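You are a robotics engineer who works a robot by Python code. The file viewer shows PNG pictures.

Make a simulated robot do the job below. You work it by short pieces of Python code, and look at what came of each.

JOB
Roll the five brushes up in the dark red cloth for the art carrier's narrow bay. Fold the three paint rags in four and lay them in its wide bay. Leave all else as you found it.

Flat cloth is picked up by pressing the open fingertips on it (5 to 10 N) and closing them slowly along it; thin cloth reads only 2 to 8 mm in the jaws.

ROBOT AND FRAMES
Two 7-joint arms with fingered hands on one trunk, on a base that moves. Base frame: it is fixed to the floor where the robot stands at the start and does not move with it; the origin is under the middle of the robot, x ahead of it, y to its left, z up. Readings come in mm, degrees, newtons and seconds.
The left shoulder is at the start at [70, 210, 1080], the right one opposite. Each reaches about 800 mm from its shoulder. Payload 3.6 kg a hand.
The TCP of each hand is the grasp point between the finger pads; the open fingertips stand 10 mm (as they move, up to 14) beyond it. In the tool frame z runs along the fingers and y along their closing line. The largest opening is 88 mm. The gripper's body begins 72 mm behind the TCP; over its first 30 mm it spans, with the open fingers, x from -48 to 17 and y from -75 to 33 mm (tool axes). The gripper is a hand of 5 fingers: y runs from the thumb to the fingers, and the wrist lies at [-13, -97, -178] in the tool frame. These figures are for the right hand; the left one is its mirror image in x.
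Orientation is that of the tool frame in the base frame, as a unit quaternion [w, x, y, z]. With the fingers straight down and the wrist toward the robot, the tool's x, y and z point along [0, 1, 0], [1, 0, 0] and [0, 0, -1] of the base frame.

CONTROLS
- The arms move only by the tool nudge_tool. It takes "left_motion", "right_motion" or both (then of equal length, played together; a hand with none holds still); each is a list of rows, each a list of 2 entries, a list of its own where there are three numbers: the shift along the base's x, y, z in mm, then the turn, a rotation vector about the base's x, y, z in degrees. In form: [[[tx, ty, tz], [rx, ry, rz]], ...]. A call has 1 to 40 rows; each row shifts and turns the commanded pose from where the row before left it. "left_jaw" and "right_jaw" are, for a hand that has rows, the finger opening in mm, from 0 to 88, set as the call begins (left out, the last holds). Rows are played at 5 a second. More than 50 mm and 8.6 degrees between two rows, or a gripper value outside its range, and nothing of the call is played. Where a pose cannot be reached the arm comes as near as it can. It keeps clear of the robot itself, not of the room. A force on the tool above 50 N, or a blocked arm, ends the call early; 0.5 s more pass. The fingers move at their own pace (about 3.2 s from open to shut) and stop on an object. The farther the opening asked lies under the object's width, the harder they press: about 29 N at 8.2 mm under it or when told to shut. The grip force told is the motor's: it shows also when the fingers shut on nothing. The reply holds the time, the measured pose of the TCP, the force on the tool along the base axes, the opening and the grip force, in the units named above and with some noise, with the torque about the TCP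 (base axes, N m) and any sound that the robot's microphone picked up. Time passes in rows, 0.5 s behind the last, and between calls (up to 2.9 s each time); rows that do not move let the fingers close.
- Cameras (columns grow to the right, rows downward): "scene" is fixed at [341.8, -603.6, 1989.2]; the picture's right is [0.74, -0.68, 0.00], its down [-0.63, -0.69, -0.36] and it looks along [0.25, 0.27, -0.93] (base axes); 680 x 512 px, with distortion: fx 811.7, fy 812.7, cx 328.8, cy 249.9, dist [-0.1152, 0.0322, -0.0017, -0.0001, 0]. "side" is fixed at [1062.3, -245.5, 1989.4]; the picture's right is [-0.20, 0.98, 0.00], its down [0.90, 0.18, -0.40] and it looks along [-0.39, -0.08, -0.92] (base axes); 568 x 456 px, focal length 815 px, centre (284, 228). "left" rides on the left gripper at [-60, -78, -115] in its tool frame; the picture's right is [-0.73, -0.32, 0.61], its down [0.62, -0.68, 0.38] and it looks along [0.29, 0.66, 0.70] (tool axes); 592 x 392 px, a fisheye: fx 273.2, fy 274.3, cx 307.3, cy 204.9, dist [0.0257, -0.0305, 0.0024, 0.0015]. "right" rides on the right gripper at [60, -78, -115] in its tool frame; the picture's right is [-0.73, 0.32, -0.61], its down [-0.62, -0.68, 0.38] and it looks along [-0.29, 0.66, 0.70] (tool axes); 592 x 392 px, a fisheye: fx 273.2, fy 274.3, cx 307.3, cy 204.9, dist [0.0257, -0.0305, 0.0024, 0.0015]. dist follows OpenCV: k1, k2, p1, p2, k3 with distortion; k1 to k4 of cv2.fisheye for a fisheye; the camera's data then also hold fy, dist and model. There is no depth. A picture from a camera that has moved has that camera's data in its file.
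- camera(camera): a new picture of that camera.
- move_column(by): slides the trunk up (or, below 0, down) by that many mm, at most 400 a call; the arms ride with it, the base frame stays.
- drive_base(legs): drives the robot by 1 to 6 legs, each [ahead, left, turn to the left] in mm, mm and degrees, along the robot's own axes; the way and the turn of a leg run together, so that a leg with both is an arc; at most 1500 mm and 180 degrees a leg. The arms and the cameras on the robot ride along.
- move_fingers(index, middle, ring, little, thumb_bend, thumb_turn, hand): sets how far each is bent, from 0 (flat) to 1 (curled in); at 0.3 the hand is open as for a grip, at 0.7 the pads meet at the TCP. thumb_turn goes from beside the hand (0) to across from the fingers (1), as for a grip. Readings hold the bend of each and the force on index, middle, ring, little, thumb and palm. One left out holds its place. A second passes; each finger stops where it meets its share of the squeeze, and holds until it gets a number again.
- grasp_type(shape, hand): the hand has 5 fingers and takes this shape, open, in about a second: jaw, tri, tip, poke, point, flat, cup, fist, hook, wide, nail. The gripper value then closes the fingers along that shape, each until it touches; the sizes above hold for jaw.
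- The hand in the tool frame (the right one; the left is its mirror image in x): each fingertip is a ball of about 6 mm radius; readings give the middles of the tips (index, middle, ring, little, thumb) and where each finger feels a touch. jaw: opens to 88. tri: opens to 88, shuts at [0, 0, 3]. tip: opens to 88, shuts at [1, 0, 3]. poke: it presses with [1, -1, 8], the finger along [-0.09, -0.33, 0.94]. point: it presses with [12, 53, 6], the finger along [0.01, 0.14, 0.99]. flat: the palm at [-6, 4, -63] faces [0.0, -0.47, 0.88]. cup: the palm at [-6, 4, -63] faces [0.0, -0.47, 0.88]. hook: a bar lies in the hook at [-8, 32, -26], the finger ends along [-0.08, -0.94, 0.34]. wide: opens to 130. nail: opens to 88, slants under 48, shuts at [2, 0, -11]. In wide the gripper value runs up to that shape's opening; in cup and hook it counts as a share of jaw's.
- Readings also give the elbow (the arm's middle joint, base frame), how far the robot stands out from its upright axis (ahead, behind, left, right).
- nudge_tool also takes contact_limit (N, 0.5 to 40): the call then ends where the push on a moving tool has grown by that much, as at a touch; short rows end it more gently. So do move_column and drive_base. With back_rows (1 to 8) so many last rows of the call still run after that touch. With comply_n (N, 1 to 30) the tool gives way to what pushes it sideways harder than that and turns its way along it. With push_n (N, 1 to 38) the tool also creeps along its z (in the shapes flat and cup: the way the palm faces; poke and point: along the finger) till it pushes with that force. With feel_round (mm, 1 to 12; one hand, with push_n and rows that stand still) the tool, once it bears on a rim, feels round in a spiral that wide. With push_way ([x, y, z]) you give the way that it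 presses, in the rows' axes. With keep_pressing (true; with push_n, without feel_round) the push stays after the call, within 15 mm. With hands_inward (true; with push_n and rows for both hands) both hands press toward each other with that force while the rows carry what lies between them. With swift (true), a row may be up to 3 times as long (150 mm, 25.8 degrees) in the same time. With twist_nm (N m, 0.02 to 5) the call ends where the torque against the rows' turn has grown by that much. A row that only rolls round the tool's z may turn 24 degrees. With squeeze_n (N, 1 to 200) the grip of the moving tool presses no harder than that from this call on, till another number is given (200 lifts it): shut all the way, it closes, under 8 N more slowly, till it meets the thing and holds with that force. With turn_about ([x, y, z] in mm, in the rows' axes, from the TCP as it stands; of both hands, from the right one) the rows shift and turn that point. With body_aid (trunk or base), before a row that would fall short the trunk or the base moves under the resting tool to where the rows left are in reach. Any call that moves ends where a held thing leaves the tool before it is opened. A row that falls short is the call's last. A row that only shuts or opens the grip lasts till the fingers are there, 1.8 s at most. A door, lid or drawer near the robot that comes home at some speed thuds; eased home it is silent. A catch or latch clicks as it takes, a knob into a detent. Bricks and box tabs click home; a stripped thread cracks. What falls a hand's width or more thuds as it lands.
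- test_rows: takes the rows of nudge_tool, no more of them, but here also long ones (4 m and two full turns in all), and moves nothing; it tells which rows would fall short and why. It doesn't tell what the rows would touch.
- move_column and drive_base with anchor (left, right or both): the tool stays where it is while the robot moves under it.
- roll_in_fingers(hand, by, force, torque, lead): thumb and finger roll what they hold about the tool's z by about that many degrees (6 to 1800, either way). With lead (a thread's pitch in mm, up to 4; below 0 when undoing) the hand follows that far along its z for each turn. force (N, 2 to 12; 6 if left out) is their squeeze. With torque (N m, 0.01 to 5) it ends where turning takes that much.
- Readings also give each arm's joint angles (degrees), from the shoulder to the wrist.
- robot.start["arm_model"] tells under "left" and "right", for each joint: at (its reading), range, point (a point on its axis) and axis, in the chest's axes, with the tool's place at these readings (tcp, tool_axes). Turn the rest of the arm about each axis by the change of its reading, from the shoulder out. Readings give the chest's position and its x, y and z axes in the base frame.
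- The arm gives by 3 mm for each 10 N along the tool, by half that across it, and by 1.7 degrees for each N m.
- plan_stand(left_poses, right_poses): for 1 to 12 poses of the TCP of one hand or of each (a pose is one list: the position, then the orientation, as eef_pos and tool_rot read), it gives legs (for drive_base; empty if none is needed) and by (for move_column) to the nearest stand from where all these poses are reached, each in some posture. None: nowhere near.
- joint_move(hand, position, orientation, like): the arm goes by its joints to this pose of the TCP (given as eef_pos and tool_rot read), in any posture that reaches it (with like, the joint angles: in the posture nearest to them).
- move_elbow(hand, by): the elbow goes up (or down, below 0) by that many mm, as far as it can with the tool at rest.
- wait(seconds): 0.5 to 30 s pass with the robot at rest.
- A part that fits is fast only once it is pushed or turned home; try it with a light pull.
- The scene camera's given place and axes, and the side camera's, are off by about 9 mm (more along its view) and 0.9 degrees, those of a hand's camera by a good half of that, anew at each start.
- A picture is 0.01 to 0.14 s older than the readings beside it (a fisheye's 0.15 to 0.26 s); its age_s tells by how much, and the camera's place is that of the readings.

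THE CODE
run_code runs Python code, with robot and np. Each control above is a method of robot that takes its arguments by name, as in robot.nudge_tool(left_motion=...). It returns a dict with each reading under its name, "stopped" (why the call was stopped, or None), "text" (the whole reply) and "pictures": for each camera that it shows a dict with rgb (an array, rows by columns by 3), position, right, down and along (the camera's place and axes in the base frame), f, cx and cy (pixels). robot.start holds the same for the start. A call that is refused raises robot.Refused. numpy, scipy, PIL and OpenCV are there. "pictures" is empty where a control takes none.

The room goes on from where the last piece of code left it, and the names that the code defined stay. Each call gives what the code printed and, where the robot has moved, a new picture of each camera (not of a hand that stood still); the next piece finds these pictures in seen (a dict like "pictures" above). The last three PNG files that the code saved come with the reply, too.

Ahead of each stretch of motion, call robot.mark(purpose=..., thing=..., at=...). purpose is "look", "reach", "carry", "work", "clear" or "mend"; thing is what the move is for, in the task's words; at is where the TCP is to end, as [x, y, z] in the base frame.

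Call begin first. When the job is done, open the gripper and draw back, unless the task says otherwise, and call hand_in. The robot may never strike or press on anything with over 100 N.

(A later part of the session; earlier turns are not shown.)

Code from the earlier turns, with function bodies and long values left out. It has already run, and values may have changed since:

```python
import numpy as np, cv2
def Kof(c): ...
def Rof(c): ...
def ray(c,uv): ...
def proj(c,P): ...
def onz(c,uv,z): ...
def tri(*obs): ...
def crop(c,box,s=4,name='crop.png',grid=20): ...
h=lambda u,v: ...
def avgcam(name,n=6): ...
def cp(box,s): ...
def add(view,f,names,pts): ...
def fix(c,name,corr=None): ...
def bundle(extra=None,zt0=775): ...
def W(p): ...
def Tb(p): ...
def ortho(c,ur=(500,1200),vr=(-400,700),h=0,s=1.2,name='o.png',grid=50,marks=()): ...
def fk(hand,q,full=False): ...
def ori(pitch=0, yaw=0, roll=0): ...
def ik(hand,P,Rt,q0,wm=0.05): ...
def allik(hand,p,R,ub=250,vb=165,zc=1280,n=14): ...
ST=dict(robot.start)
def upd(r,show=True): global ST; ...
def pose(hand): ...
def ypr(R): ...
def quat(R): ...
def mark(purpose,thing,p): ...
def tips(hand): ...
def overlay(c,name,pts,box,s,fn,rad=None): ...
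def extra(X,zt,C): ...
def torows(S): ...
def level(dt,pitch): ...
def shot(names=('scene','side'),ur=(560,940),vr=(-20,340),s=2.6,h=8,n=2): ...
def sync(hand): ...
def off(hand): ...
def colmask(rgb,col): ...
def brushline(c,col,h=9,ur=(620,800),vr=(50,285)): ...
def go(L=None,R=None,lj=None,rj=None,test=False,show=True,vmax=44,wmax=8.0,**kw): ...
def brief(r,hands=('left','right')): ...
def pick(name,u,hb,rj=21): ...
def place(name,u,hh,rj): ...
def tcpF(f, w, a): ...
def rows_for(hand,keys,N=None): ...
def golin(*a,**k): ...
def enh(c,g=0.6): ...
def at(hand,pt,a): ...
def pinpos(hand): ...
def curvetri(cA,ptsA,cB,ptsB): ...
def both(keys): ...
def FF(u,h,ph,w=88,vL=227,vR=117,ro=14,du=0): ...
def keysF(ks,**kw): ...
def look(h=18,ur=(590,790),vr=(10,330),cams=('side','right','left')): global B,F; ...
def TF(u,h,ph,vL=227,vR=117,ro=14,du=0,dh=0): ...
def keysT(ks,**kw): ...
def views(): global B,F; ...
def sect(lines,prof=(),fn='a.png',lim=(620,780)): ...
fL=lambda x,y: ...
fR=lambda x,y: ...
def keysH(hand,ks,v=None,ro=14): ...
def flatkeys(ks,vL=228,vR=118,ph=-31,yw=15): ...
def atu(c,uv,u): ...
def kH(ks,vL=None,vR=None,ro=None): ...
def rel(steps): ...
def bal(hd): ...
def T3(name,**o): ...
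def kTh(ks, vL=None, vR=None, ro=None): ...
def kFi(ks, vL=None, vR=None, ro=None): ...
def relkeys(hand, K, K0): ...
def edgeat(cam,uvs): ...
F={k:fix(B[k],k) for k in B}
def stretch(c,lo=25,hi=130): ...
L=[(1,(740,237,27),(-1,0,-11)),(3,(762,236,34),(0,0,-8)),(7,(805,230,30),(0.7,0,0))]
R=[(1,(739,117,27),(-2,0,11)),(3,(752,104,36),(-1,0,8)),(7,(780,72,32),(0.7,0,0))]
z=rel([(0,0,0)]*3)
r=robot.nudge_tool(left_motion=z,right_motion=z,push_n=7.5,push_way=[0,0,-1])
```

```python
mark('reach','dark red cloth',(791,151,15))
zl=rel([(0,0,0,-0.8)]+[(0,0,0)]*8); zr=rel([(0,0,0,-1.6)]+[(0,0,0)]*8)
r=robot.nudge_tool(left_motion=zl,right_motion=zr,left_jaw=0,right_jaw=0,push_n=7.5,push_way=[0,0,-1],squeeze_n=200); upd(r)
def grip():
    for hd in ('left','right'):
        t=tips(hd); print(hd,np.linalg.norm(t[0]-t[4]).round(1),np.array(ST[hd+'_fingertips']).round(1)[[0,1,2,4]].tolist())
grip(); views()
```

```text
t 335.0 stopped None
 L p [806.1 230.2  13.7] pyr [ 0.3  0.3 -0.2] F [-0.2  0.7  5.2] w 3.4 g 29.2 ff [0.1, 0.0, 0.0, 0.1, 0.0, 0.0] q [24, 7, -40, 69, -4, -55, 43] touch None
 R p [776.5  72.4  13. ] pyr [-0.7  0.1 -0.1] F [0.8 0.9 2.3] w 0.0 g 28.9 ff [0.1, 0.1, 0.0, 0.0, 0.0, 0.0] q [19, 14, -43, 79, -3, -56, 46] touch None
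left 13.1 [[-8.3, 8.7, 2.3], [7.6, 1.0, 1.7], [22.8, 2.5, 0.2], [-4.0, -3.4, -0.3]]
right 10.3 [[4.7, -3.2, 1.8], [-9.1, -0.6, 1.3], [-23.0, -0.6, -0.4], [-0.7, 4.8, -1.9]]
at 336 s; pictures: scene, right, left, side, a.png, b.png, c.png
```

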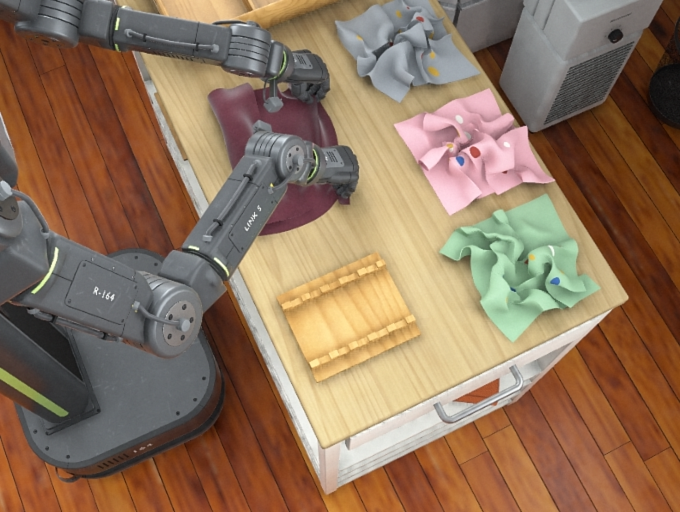

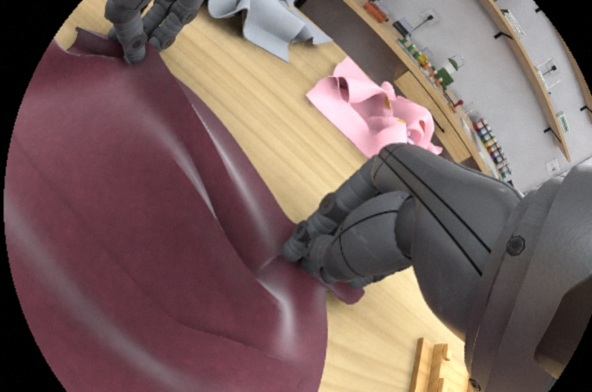

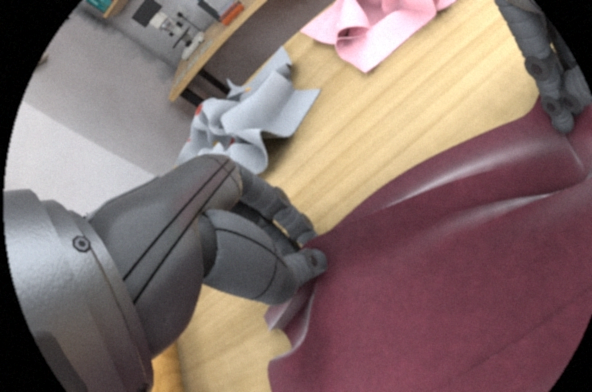

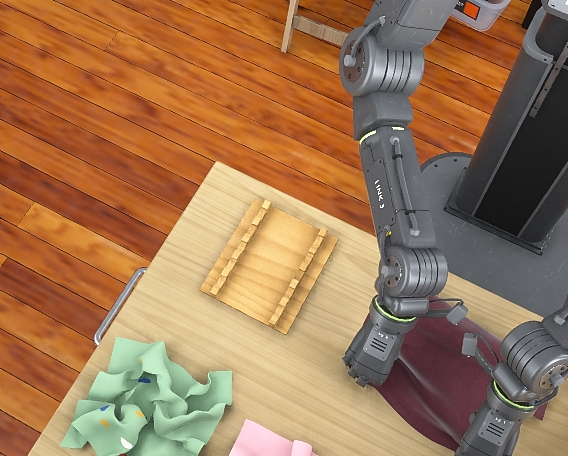

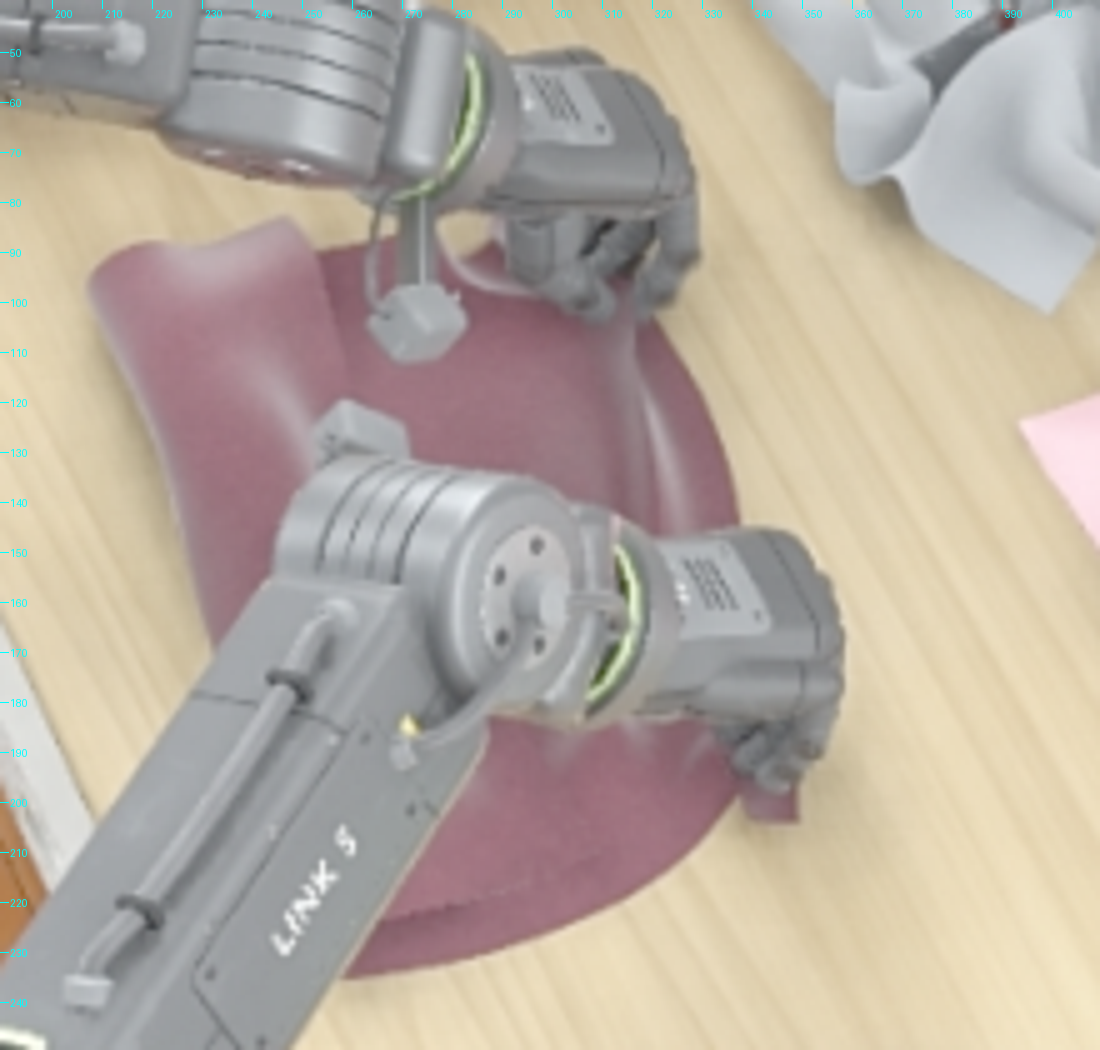

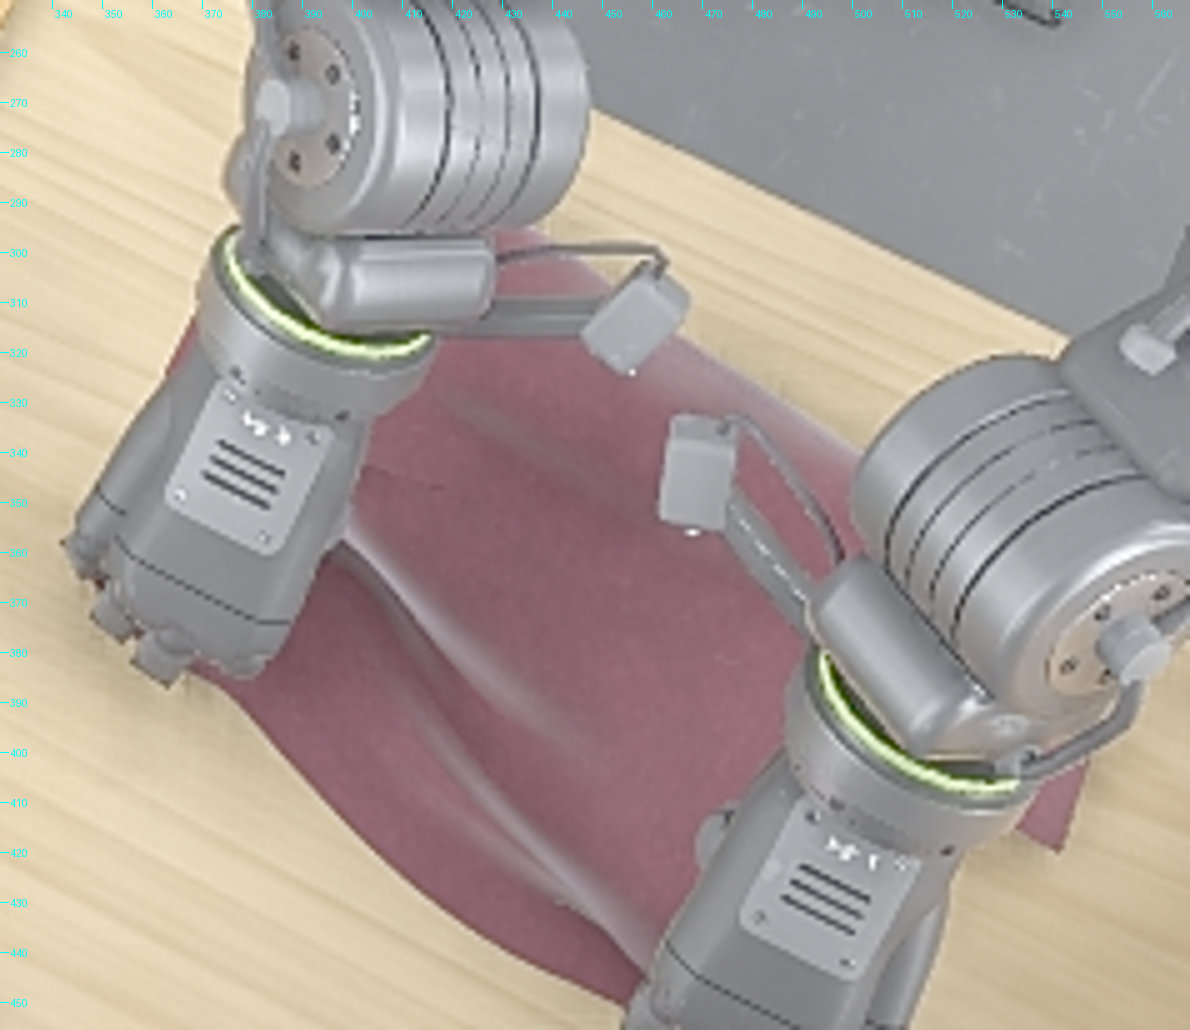

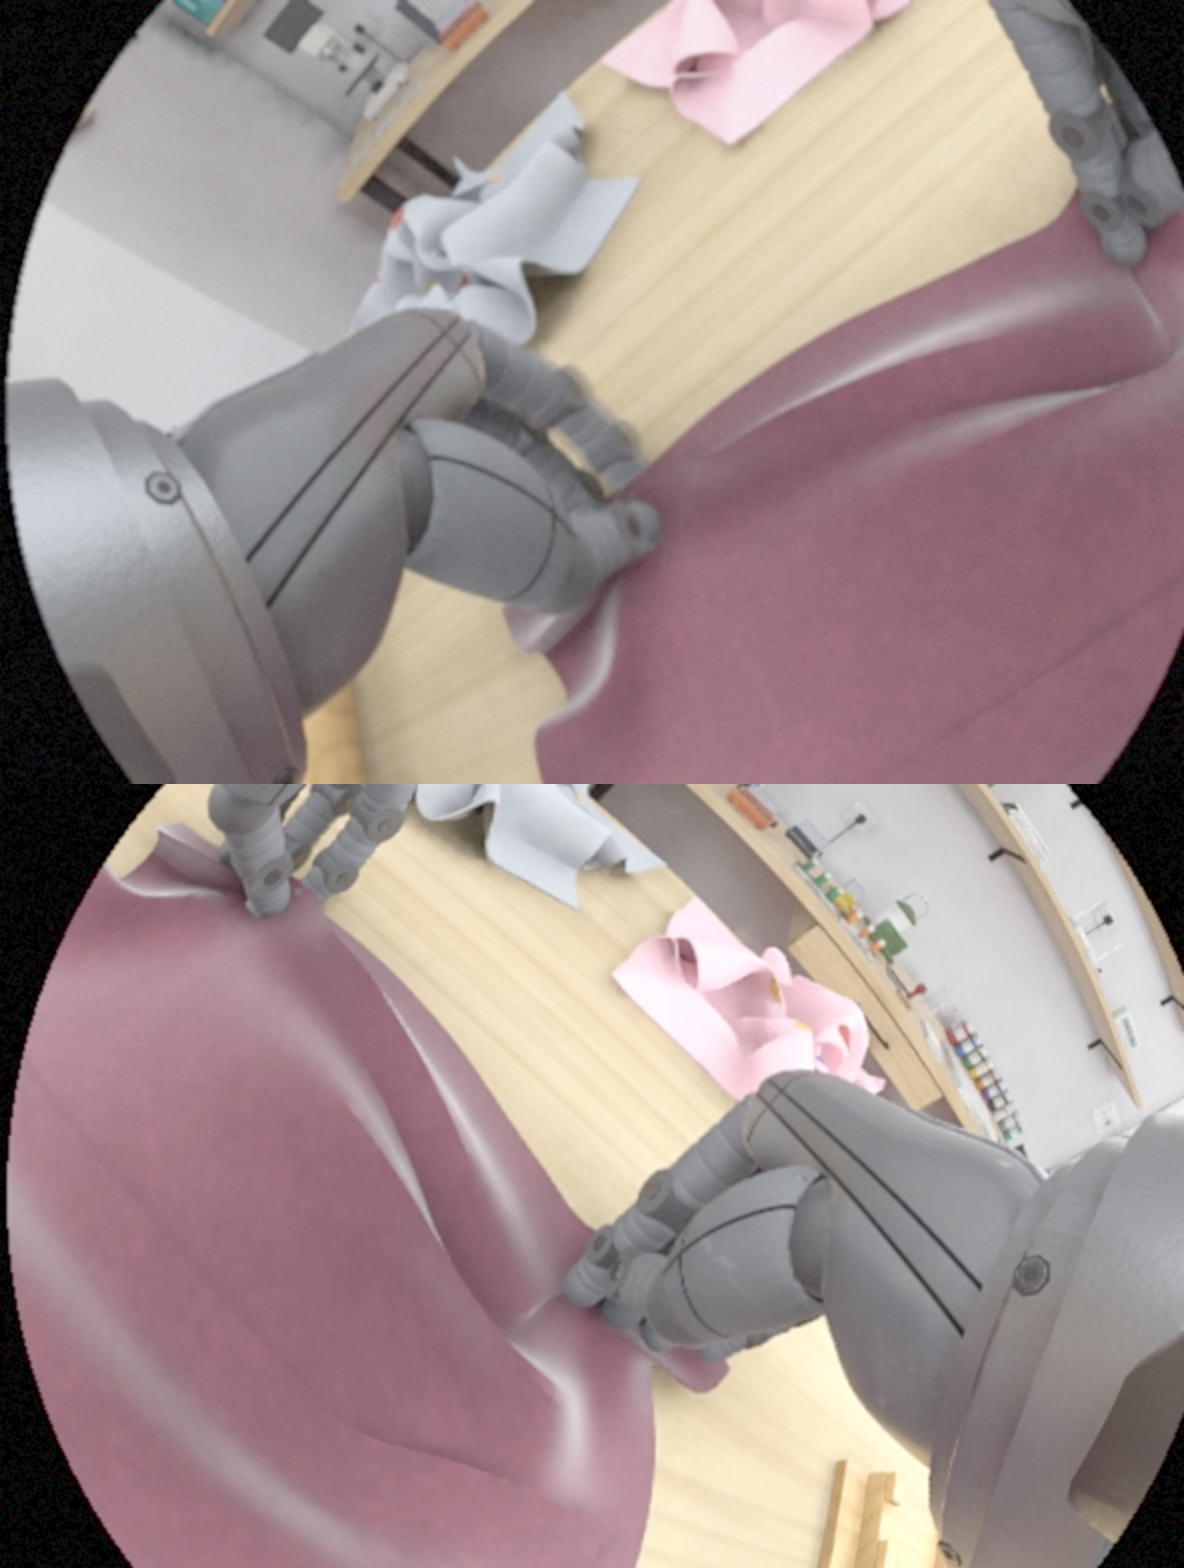

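```python
sync('left');sync('right')
mark('work','dark red cloth',(790,151,34))
r=go(L=[(1,(806,230,20),(0,0,0)),(3,(803,231,34),(-2,0,0))],R=[(1,(777,72,20),(-1,0,0)),(3,(777,74,34),(-2,0,0))])
grip(); views()
```

```text
t 337.7 stopped None
 L p [802.5 230.9  33.9] pyr [-1.9 -0.1  0. ] F [ 0.2 -0.4  0.4] w 0.0 g 29.1 ff [0.1, 0.1, 0.0, 0.0, 0.0, 0.1] q [22, 9, -40, 76, -5, -58, 44] touch None
 R p [777.3  73.7  33. ] pyr [-2.1  0.1  0.2] F [ 0.4 -0.3 -1.5] w 0.0 g 3.2 ff [0.0, 0.0, 0.0, 0.0, 0.0, 0.0] q [18, 15, -42, 84, -4, -59, 46] touch None
left 9.7 [[-7.2, 10.1, 3.6], [9.4, -5.6, 1.5], [23.1, 0.0, -0.5], [-4.5, 2.2, -1.3]]
right 13.4 [[8.3, -2.3, 1.8], [-10.5, -0.3, 2.8], [-22.9, 2.9, 0.2], [-0.6, 7.4, -0.7]]
at 339 s; pictures: scene, right, left, side, a.png, b.png, c.png
```

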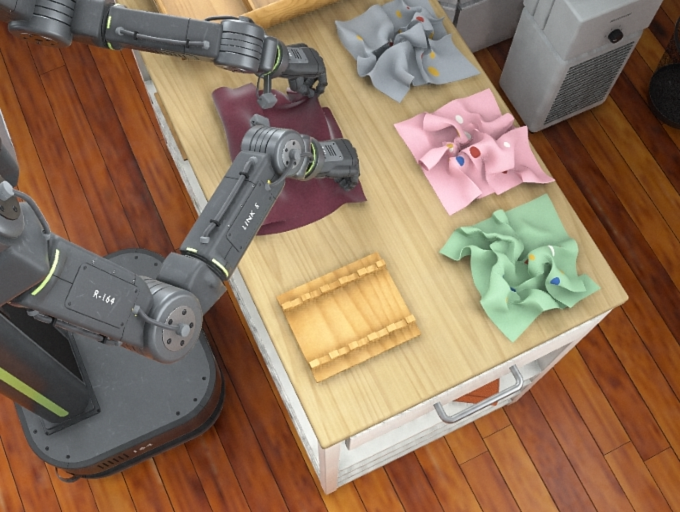

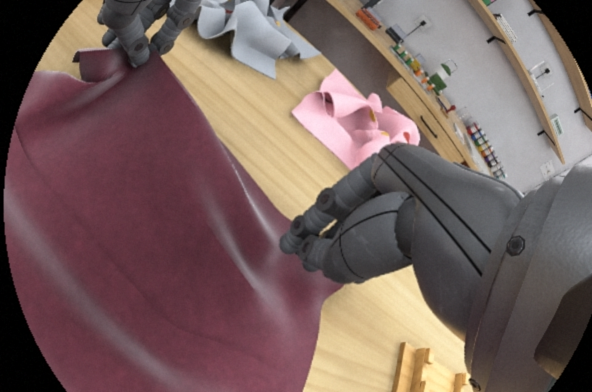

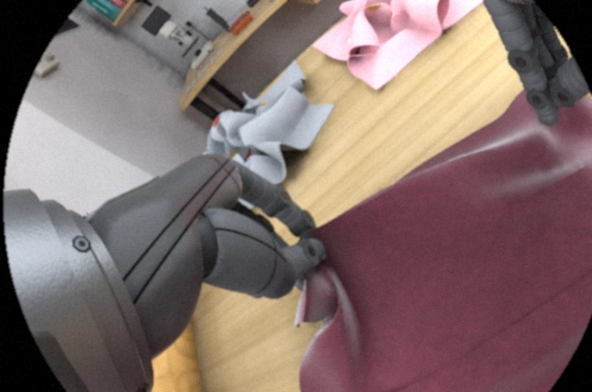

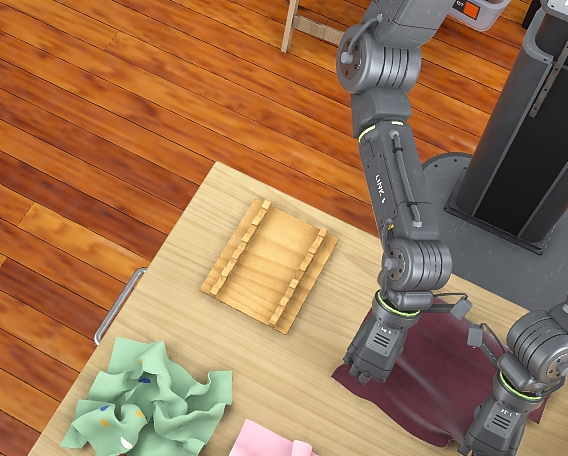

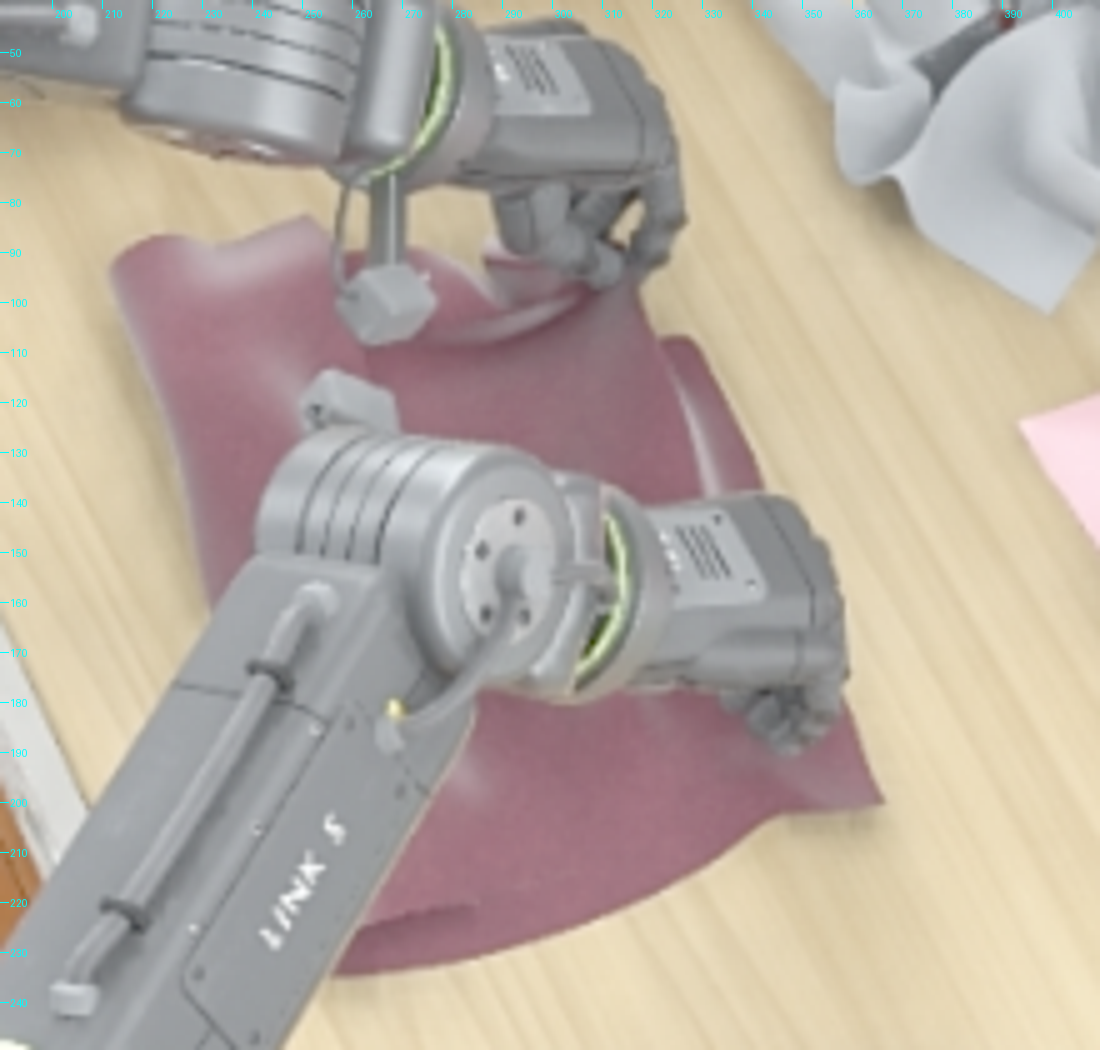

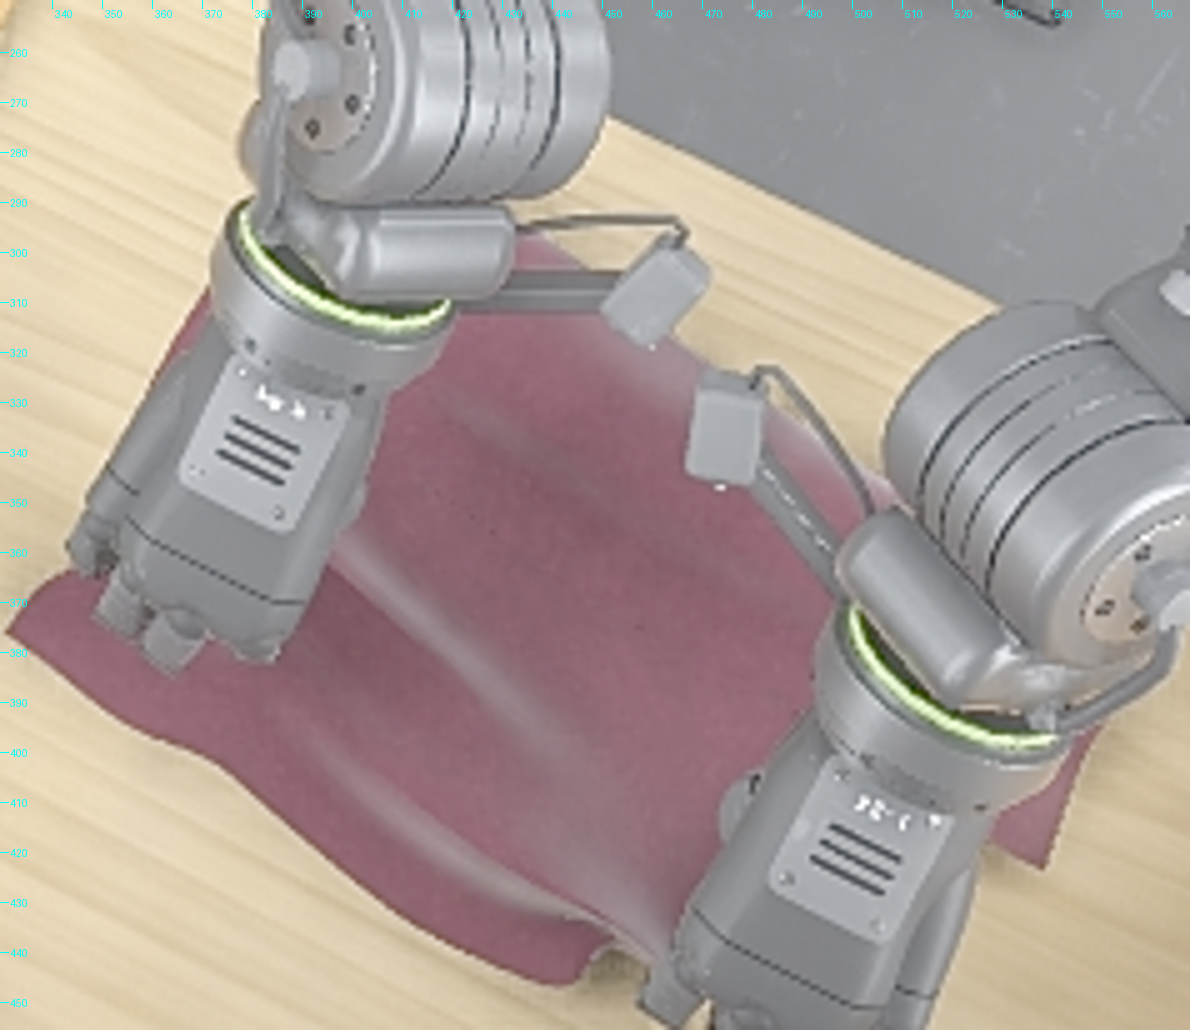

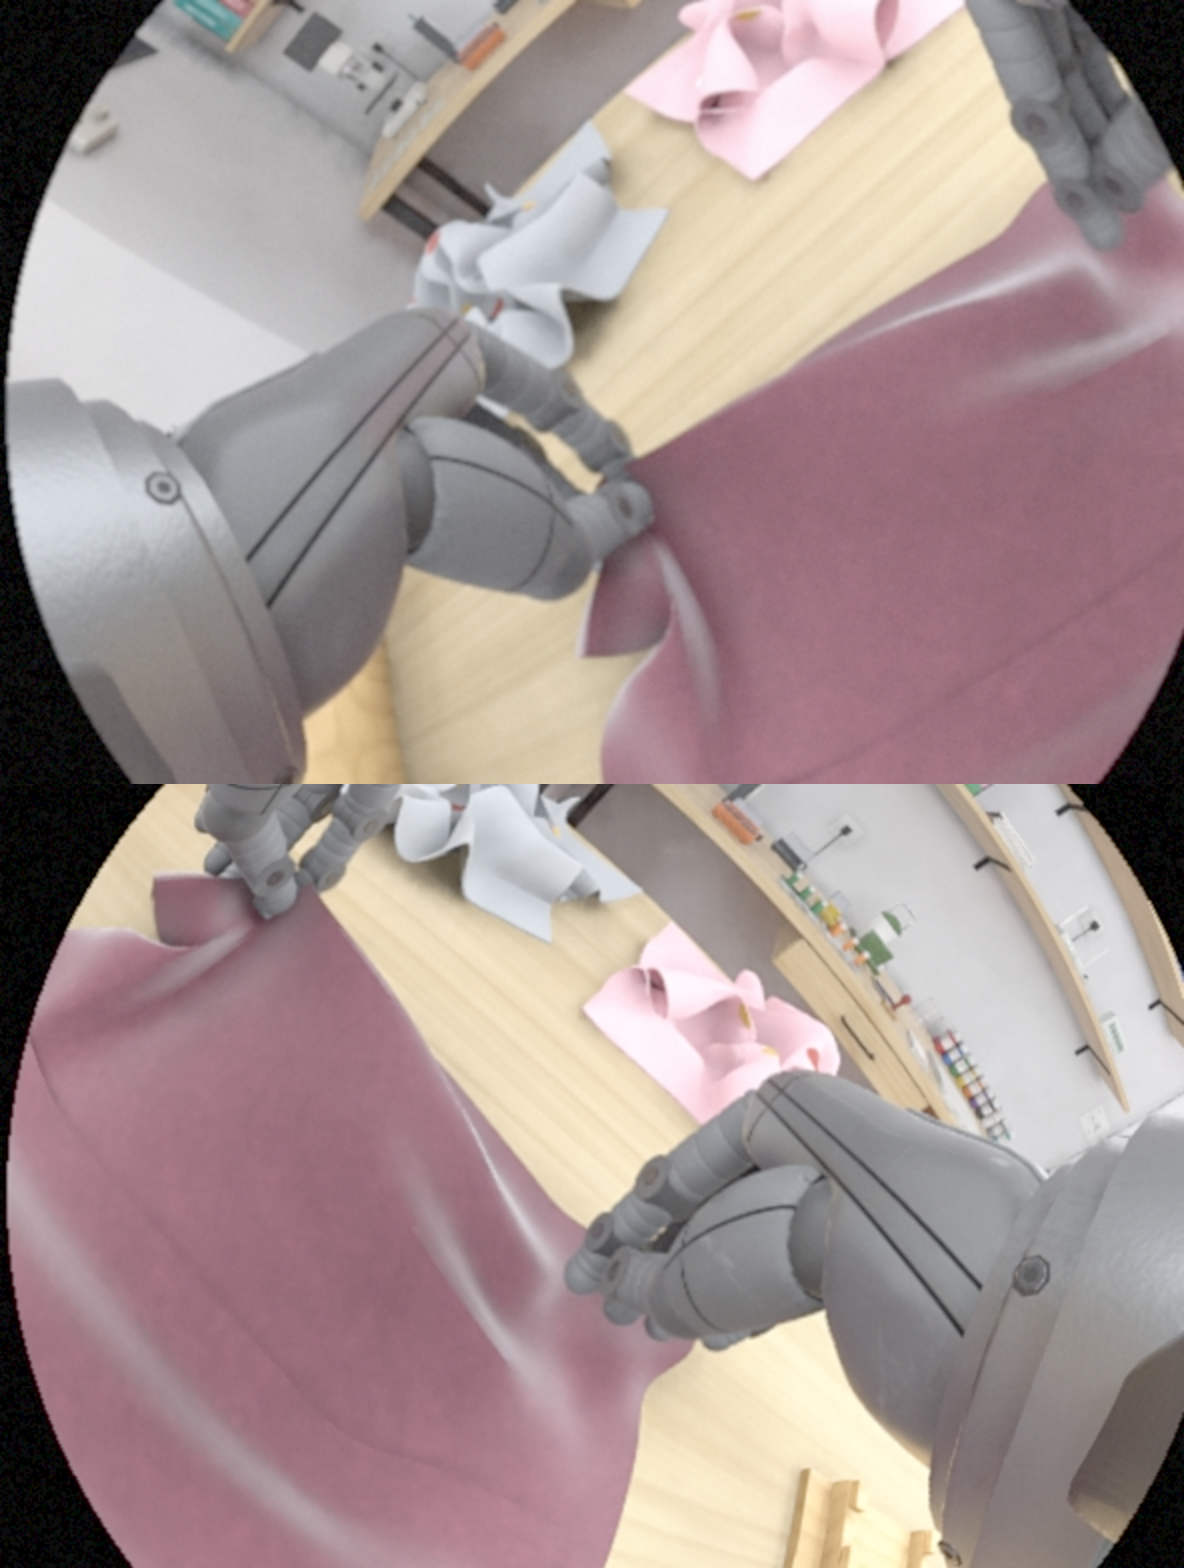

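```python
L=[(3,(796,233,52),(-4,0,-4)),(7,(780,238,72),(-8,0,-10))]
R=[(3,(785,78,52),(0,0,3)),(7,(800,92,66),(5,0,9))]
r=go(L=L,R=R,test=True)
if 'every row' in r['text']:
    mark('mend','dark red cloth',(800,92,66))
    r=go(L=L,R=R,rj=44); grip(); views()
```

```text
7 every row is in reach
left fingertips at the last pose, as now bent (base frame): [[825.0, -14.0, 866.0], [810.0, 5.0, 865.0], [822.0, 17.0, 864.0], [826.0, 31.0, 871.0], [818.0, -9.0, 871.0]]
right fingertips at the last pose, as now bent (base frame): [[793.0, -142.0, 860.0], [787.0, -159.0, 858.0], [786.0, -172.0, 858.0], [784.0, -187.0, 865.0], [794.0, -152.0, 863.0]]
t 340.9 stopped None
 L p [779.3 238.   71.7] pyr [-7.9 -0.2 -9.9] F [-0.4 -0.2  0.2] w 0.0 g 29.0 ff [0.0, 0.0, 0.0, 0.0, 0.0, 0.0] q [14, 16, -36, 93, -1, -53, 45] touch None
 R p [800.   92.   64.9] pyr [ 4.9 -0.2  9.1] F [-0.5  0.2 -1.1] w 44.2 g 0.0 ff [0.1, 0.0, 0.0, 0.0, 0.0, 0.1] q [24, 14, -38, 82, 12, -63, 40] touch None
left 9.7 [[-6.0, 11.5, 4.2], [8.4, -8.6, 0.2], [23.1, 0.0, -0.5], [-3.9, 4.2, -1.9]]
right 57.4 [[4.7, 28.3, 2.7], [-9.8, 26.7, 3.7], [-22.9, 27.5, -0.4], [-0.4, -28.9, 1.6]]
at 341 s; pictures: scene, right, left, side, a.png, b.png, c.png
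```

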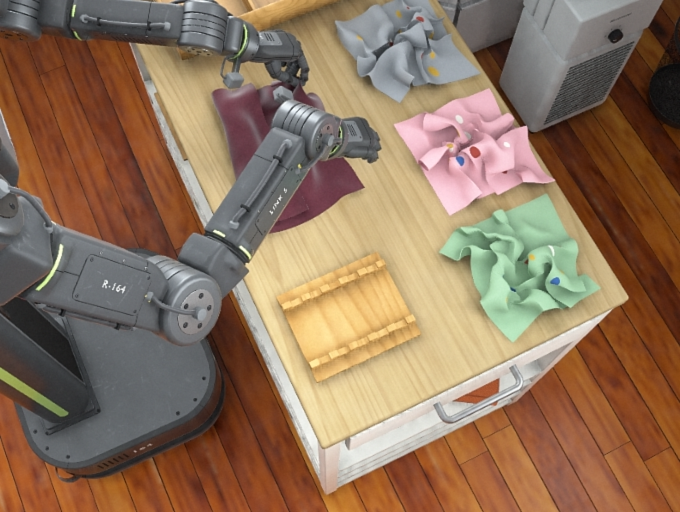

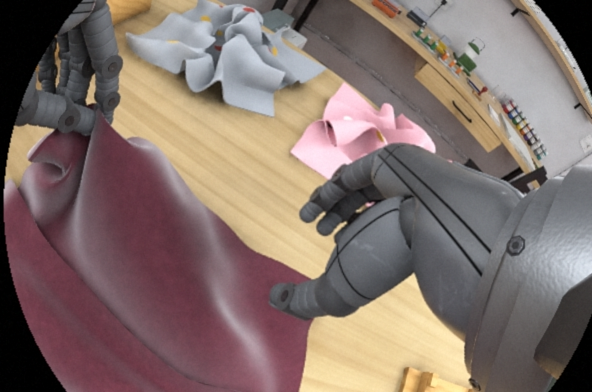

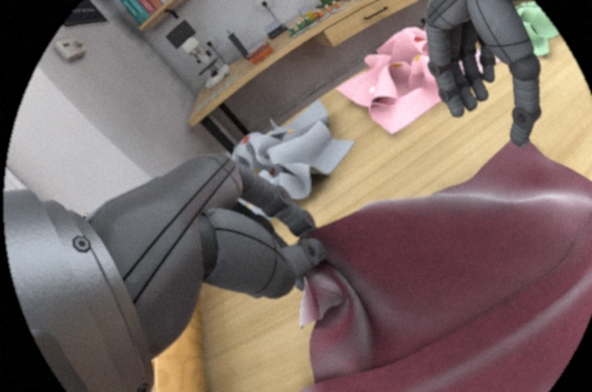

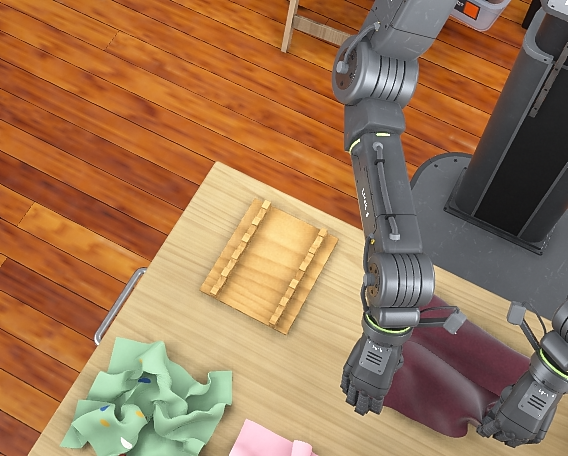

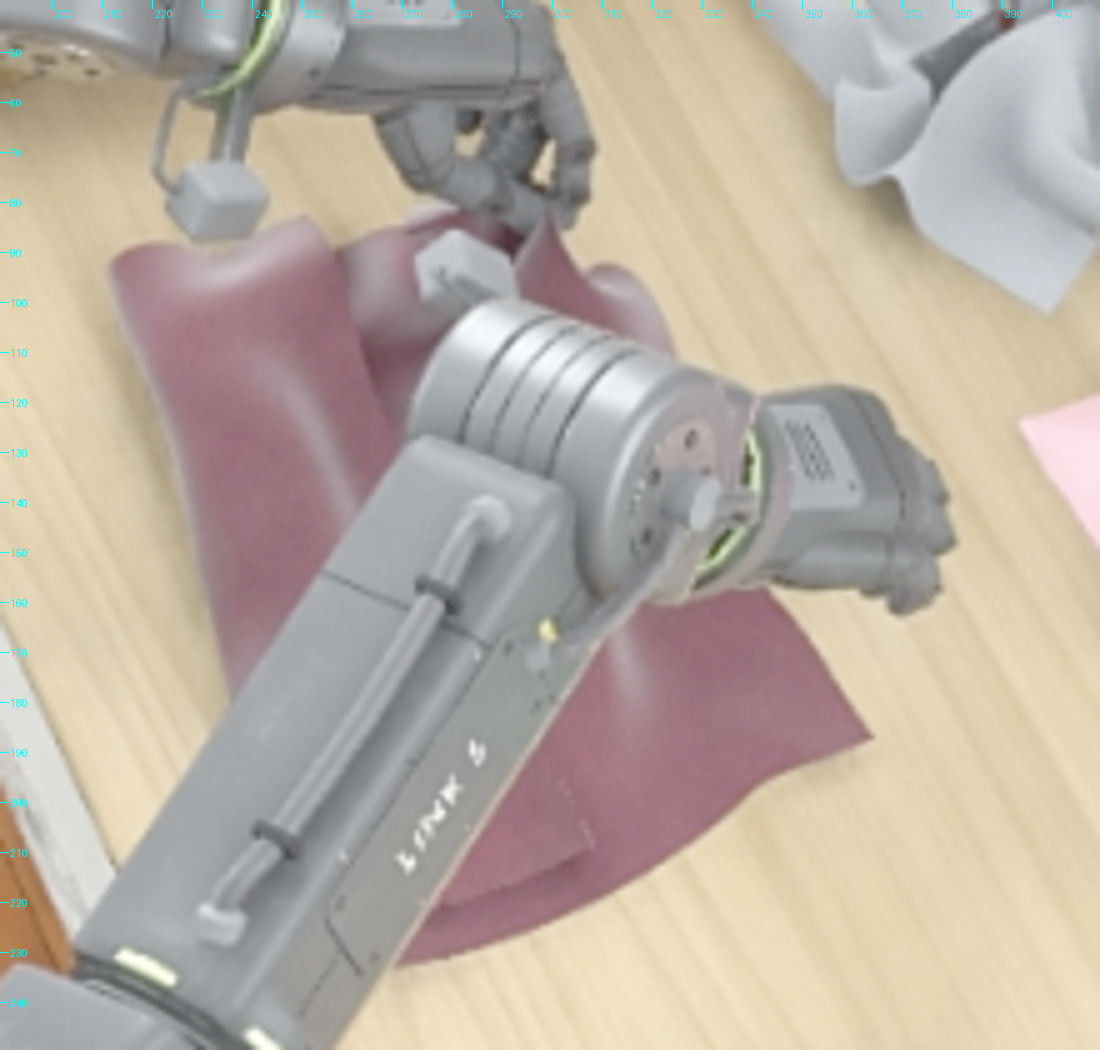

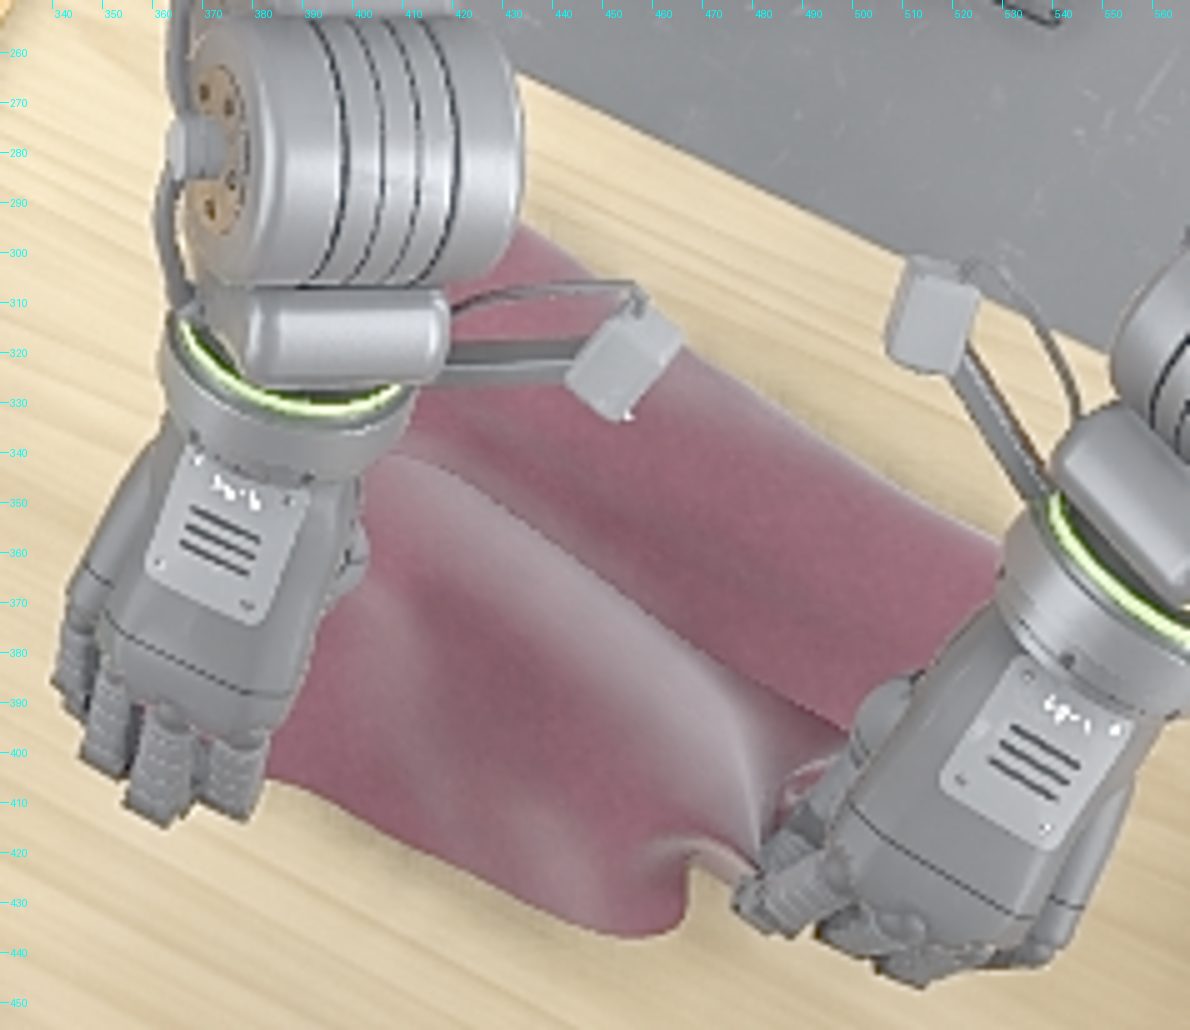

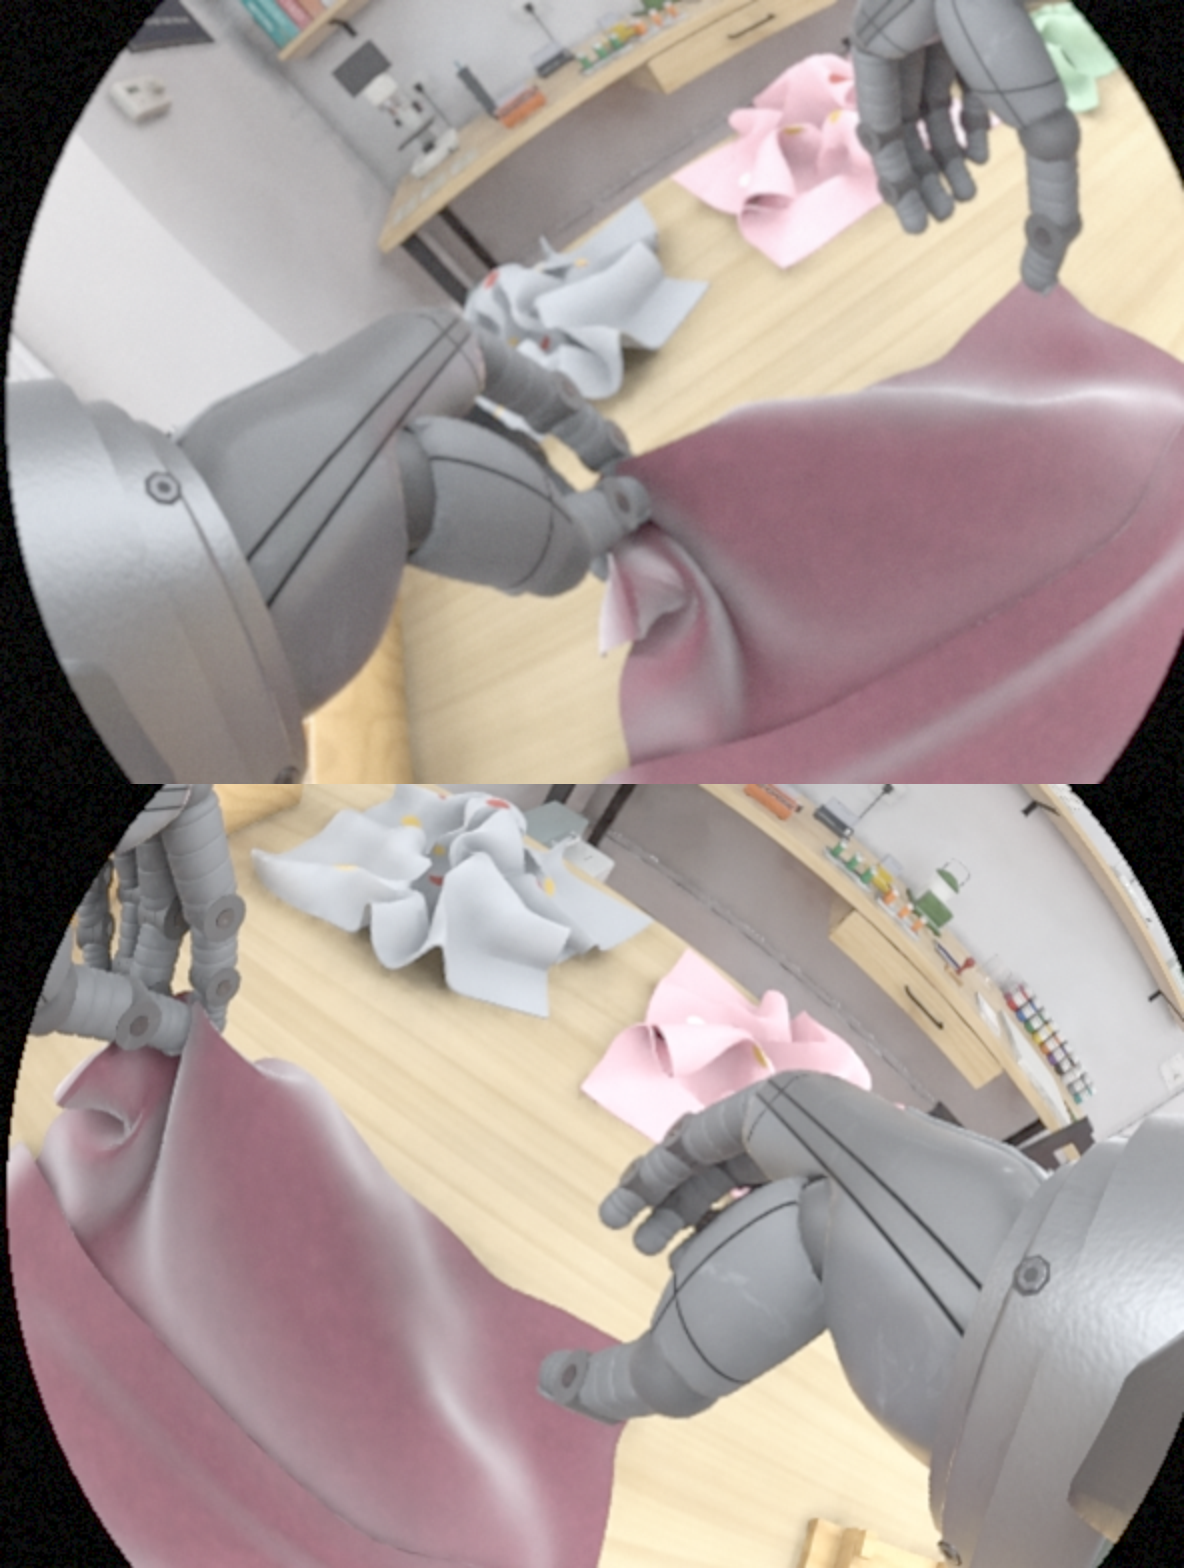

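```python
Fx=F
def curve3(camA,ptsA,camB,polyB):
    polyB=np.array(polyB,float); t=np.linspace(0,len(polyB)-1,200); PB=np.c_[np.interp(t,range(len(polyB)),polyB[:,0]),np.interp(t,range(len(polyB)),polyB[:,1])]
    oA=np.array(F[camA]['position']);oB=np.array(F[camB]['position']);DB=ray(F[camB],PB); out=[]
    for a in ptsA:
        d=ray(F[camA],[a])[0]; n=np.cross(d,DB); dist=np.abs((oB-oA)@n.T)/np.linalg.norm(n,axis=1); i=dist.argmin()
        s=np.linalg.lstsq(np.c_[d,-DB[i]],oB-oA,rcond=None)[0]; P=Tb(oA+s[0]*d)+[-2.7,0,2]; print(a,'->',PB[i].round(0),P.round(1),'gap',dist[i].round(1)); out.append(P)
    return np.array(out)
E=curve3('side',[(384,404.5),(392,407.5),(410,417),(430,428),(450,436.5),(463,435),(467,422)],'right',[(310,280),(280,263),(250,248),(235,234),(210,209),(180,178),(160,150),(145,139),(130,138)])
T3('R corner',scene=(364,187),left=(521,139))
curve3('left',[(440,195),(480,196),(520,201),(560,195),(585,203)],'right',[(175,185),(205,215),(222,255),(218,290),(226,320),(250,350),(270,380)])
ortho(stretch(F['scene'],35,160),(600,880),(0,330),8,3,'a.png',25)
ortho(stretch(F['right'],35,160),(600,880),(0,330),8,3,'b.png',25)
```

```text
(384, 404.5) -> [259. 253.] [809.4 103.9   5.4] gap 0.5
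(392, 407.5) -> [246. 244.] [808.3 115.9   7.3] gap 0.1
(410, 417) -> [218. 217.] [810.5 143.9  15.2] gap 0.3
(430, 428) -> [186. 185.] [813.3 174.7  23. ] gap 0.2
(450, 436.5) -> [159. 149.] [814.7 202.5  38.5] gap 0.0
(463, 435) -> [136. 138.] [806.5 216.7  46.7] gap 0.2
(467, 422) -> [130. 138.] [792.6 212.5  65.9] gap 4.1
R corner [813.9  40.8   3.5] [2.8, 2.8]
(440, 195) -> [207. 221.] [797.  147.   30.9] gap 0.3
(480, 196) -> [221. 264.] [779.1 124.7  26.7] gap 0.3
(520, 201) -> [223. 309.] [753.4 110.1  33.1] gap 0.2
(560, 195) -> [253. 354.] [738.7  80.6  26.9] gap 0.1
(585, 203) -> [270. 380.] [726.   52.5   4.3] gap 2.5
at 341 s; pictures: a.png, b.png
```

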